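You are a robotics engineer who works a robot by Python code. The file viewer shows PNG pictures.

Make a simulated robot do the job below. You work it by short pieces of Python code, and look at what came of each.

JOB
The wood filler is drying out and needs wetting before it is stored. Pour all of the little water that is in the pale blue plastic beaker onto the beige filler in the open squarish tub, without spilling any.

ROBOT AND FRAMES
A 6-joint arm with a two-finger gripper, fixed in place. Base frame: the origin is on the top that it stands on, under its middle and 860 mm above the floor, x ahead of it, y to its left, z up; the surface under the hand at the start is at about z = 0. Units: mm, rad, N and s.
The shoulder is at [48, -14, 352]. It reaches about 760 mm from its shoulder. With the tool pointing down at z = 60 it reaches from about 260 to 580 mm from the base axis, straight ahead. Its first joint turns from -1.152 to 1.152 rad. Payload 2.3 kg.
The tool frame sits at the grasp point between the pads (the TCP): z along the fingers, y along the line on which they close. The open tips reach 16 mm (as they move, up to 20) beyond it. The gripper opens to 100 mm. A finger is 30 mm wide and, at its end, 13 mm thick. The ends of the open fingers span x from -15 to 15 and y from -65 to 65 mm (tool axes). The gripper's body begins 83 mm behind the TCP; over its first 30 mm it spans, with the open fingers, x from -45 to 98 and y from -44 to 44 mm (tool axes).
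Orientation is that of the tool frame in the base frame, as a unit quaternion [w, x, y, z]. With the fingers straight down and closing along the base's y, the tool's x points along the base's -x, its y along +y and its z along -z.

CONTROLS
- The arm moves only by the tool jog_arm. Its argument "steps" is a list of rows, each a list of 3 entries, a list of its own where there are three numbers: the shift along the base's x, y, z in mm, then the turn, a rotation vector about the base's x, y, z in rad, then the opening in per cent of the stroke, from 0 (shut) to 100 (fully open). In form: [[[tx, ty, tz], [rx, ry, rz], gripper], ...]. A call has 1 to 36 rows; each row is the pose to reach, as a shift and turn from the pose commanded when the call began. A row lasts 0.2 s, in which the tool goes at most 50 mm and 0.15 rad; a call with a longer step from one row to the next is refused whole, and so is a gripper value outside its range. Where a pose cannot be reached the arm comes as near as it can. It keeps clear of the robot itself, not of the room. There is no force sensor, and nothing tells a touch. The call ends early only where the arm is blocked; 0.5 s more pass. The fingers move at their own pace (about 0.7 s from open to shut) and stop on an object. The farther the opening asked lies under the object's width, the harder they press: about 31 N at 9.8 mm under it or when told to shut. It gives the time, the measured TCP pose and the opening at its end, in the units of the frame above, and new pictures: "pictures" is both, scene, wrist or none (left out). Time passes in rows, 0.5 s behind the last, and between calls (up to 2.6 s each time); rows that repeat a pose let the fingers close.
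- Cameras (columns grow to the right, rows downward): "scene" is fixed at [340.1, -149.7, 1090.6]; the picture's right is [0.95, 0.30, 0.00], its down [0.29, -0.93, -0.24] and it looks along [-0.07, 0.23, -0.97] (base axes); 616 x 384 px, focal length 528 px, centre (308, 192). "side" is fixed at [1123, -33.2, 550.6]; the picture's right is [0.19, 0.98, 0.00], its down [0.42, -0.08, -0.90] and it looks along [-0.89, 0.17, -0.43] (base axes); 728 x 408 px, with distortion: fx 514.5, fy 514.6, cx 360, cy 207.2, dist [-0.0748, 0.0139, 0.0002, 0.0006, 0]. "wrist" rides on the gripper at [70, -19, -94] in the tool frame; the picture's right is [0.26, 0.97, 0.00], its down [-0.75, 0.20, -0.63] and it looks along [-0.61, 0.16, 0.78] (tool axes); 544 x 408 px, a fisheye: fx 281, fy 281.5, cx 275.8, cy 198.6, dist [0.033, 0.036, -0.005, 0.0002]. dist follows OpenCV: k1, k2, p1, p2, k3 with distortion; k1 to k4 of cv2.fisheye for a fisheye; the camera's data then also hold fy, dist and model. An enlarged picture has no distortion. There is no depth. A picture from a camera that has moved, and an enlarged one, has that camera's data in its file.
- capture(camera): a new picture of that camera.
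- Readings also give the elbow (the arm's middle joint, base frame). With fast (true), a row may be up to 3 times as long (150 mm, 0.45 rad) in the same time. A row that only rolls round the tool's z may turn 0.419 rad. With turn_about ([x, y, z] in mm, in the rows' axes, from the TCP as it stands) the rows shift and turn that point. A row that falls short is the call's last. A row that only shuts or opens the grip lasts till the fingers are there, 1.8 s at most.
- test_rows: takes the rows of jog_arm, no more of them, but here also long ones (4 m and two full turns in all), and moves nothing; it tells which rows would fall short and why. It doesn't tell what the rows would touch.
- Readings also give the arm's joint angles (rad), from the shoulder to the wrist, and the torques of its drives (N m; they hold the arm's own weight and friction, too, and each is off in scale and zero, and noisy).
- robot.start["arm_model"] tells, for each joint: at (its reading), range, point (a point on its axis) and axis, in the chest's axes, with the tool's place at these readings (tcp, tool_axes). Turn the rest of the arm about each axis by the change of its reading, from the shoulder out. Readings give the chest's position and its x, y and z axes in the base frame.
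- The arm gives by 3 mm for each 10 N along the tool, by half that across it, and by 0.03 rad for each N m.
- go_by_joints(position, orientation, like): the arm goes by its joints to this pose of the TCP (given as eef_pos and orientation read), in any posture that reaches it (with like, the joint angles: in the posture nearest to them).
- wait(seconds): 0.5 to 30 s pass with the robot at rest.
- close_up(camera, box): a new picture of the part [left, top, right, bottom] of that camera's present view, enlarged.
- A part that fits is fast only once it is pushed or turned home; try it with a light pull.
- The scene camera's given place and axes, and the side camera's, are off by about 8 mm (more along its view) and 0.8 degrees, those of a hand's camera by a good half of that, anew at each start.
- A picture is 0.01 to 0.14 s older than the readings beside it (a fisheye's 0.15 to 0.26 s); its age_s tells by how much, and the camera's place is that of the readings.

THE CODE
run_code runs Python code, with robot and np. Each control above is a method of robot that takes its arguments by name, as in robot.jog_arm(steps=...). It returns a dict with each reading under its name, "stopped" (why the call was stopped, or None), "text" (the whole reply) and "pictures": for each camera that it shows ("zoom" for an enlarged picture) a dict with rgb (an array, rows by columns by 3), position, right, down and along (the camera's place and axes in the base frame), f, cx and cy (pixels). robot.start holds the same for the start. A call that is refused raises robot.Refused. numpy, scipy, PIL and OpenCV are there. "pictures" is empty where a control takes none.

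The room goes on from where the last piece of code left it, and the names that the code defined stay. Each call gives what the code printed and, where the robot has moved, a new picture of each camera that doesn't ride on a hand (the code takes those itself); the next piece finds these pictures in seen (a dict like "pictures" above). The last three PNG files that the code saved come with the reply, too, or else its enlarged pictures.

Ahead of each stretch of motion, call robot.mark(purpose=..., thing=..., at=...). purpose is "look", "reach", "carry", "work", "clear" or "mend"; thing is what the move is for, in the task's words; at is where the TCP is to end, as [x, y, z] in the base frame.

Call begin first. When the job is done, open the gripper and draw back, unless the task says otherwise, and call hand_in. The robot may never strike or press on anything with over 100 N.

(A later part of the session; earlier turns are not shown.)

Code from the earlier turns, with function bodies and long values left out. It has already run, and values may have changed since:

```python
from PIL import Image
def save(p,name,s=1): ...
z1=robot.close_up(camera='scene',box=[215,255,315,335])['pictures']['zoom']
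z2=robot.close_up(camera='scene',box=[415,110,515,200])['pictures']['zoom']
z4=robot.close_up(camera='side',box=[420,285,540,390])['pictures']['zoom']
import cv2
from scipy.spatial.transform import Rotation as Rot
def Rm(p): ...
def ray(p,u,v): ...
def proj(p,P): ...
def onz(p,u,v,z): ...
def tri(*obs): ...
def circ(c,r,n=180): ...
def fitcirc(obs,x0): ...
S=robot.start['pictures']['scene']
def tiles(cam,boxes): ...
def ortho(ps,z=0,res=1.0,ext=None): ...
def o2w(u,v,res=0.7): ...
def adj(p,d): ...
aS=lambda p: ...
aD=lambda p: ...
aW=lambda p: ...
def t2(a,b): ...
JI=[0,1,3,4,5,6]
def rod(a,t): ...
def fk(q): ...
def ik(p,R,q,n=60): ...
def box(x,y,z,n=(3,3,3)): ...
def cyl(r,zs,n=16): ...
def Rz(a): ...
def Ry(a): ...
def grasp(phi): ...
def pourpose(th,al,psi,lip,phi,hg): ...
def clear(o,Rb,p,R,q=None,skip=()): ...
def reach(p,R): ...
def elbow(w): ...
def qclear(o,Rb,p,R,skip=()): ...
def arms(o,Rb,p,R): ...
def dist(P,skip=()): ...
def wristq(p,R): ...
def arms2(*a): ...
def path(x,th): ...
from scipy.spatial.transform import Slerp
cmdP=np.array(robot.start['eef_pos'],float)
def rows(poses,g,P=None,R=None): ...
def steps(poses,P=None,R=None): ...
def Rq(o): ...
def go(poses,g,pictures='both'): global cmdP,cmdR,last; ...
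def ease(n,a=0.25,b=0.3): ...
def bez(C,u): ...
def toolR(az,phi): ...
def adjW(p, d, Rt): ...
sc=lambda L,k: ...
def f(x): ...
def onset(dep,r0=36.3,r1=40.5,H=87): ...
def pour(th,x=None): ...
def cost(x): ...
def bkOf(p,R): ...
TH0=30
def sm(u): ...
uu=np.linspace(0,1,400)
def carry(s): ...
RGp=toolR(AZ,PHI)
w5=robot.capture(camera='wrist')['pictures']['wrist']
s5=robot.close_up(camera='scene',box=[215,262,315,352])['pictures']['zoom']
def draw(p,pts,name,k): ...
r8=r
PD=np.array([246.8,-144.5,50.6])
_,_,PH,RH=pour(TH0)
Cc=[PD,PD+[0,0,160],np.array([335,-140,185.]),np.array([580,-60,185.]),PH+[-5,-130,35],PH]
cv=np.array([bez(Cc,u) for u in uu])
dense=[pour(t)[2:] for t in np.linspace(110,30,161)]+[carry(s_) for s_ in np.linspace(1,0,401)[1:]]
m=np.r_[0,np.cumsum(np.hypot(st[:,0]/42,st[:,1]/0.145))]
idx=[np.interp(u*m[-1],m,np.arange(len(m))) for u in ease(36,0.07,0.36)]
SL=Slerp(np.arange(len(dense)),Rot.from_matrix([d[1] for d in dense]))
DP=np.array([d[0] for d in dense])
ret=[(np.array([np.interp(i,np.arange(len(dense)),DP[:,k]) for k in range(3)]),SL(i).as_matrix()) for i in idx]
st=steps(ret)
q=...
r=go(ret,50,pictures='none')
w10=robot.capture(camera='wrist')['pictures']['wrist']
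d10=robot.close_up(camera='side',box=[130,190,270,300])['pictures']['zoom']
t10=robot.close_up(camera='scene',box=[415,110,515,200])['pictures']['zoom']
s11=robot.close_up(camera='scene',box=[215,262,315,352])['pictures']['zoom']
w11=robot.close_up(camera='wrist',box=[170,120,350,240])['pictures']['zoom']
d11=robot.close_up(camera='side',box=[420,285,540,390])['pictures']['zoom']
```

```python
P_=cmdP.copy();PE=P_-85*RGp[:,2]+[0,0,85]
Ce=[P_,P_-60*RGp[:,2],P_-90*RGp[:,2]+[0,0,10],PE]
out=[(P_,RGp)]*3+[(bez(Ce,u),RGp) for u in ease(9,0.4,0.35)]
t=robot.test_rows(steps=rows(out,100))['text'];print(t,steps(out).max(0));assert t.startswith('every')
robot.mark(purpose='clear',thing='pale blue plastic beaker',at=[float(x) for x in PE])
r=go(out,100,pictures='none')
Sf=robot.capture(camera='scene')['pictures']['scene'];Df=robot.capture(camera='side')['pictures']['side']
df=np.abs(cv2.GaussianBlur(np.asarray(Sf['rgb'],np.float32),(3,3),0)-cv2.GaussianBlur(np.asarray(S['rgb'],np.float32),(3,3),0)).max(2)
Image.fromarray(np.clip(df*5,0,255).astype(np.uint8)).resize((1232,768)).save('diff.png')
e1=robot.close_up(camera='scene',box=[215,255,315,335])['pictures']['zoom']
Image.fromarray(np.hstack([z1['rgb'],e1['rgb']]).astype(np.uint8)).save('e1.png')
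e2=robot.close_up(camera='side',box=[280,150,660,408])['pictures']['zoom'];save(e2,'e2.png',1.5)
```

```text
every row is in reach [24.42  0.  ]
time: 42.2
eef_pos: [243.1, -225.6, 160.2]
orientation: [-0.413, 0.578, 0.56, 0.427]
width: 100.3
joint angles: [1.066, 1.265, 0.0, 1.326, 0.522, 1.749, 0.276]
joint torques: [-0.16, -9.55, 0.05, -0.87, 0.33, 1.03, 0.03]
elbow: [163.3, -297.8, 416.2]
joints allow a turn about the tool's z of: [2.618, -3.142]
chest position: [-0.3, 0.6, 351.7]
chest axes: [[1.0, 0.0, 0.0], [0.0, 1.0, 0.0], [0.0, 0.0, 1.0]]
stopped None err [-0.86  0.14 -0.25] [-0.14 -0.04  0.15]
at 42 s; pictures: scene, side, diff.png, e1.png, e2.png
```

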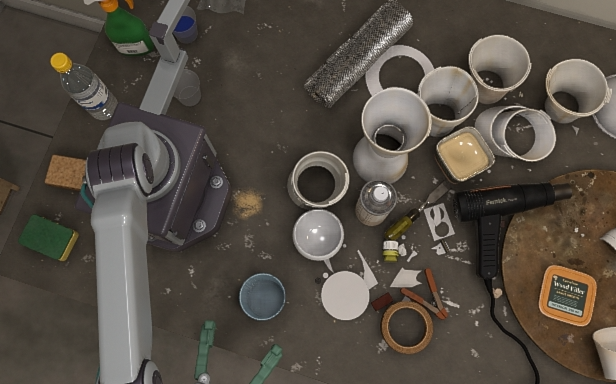

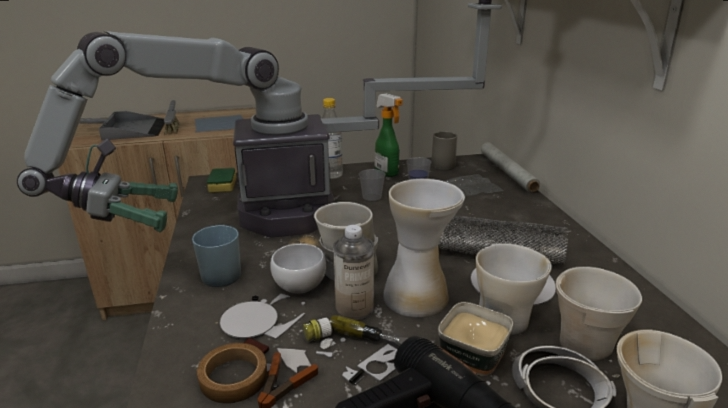

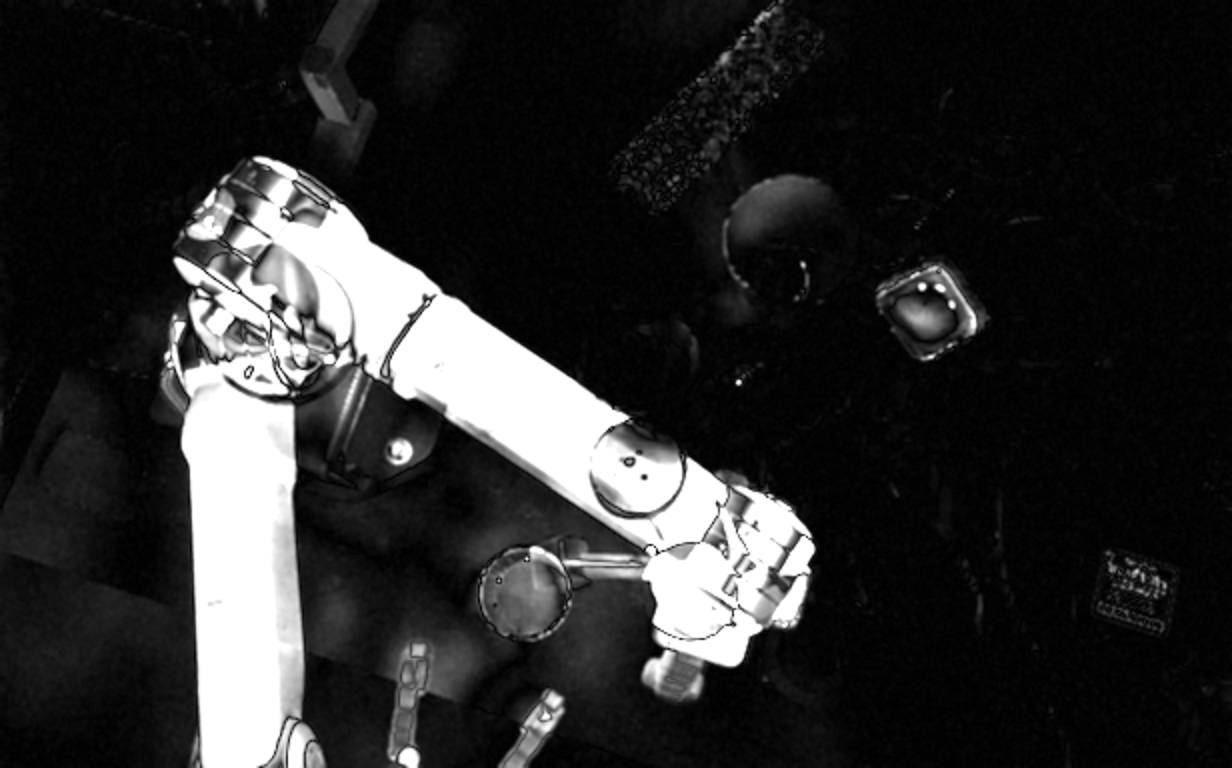

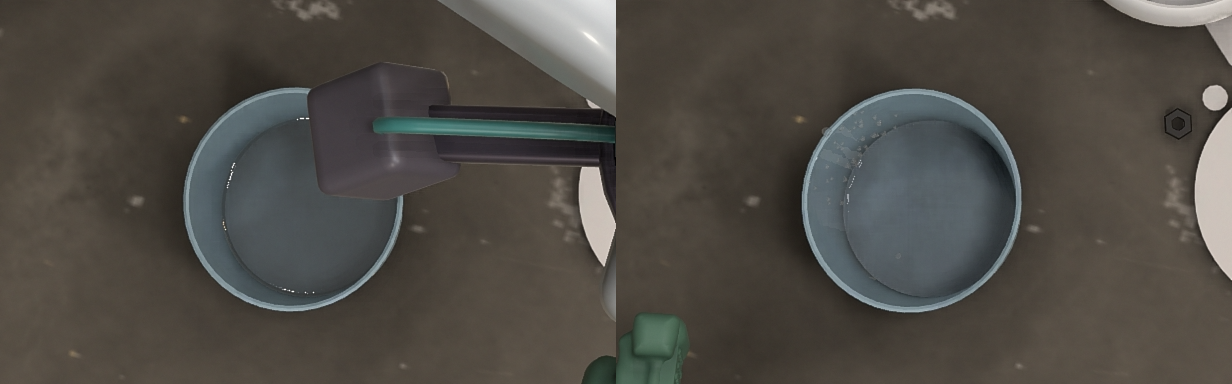

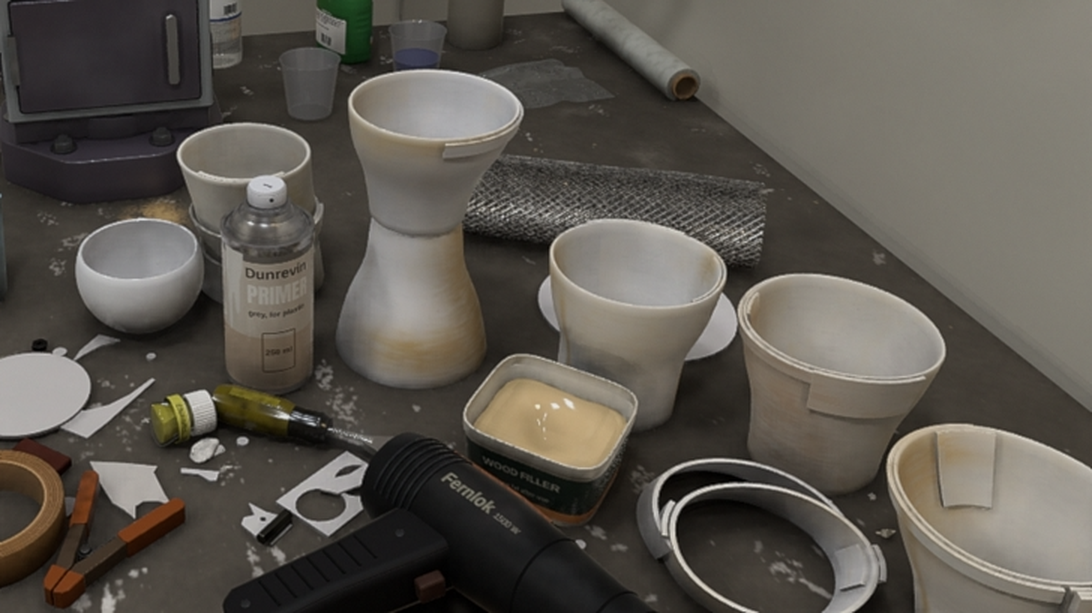

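Request:
hand_in()

```text
Handed in.
```

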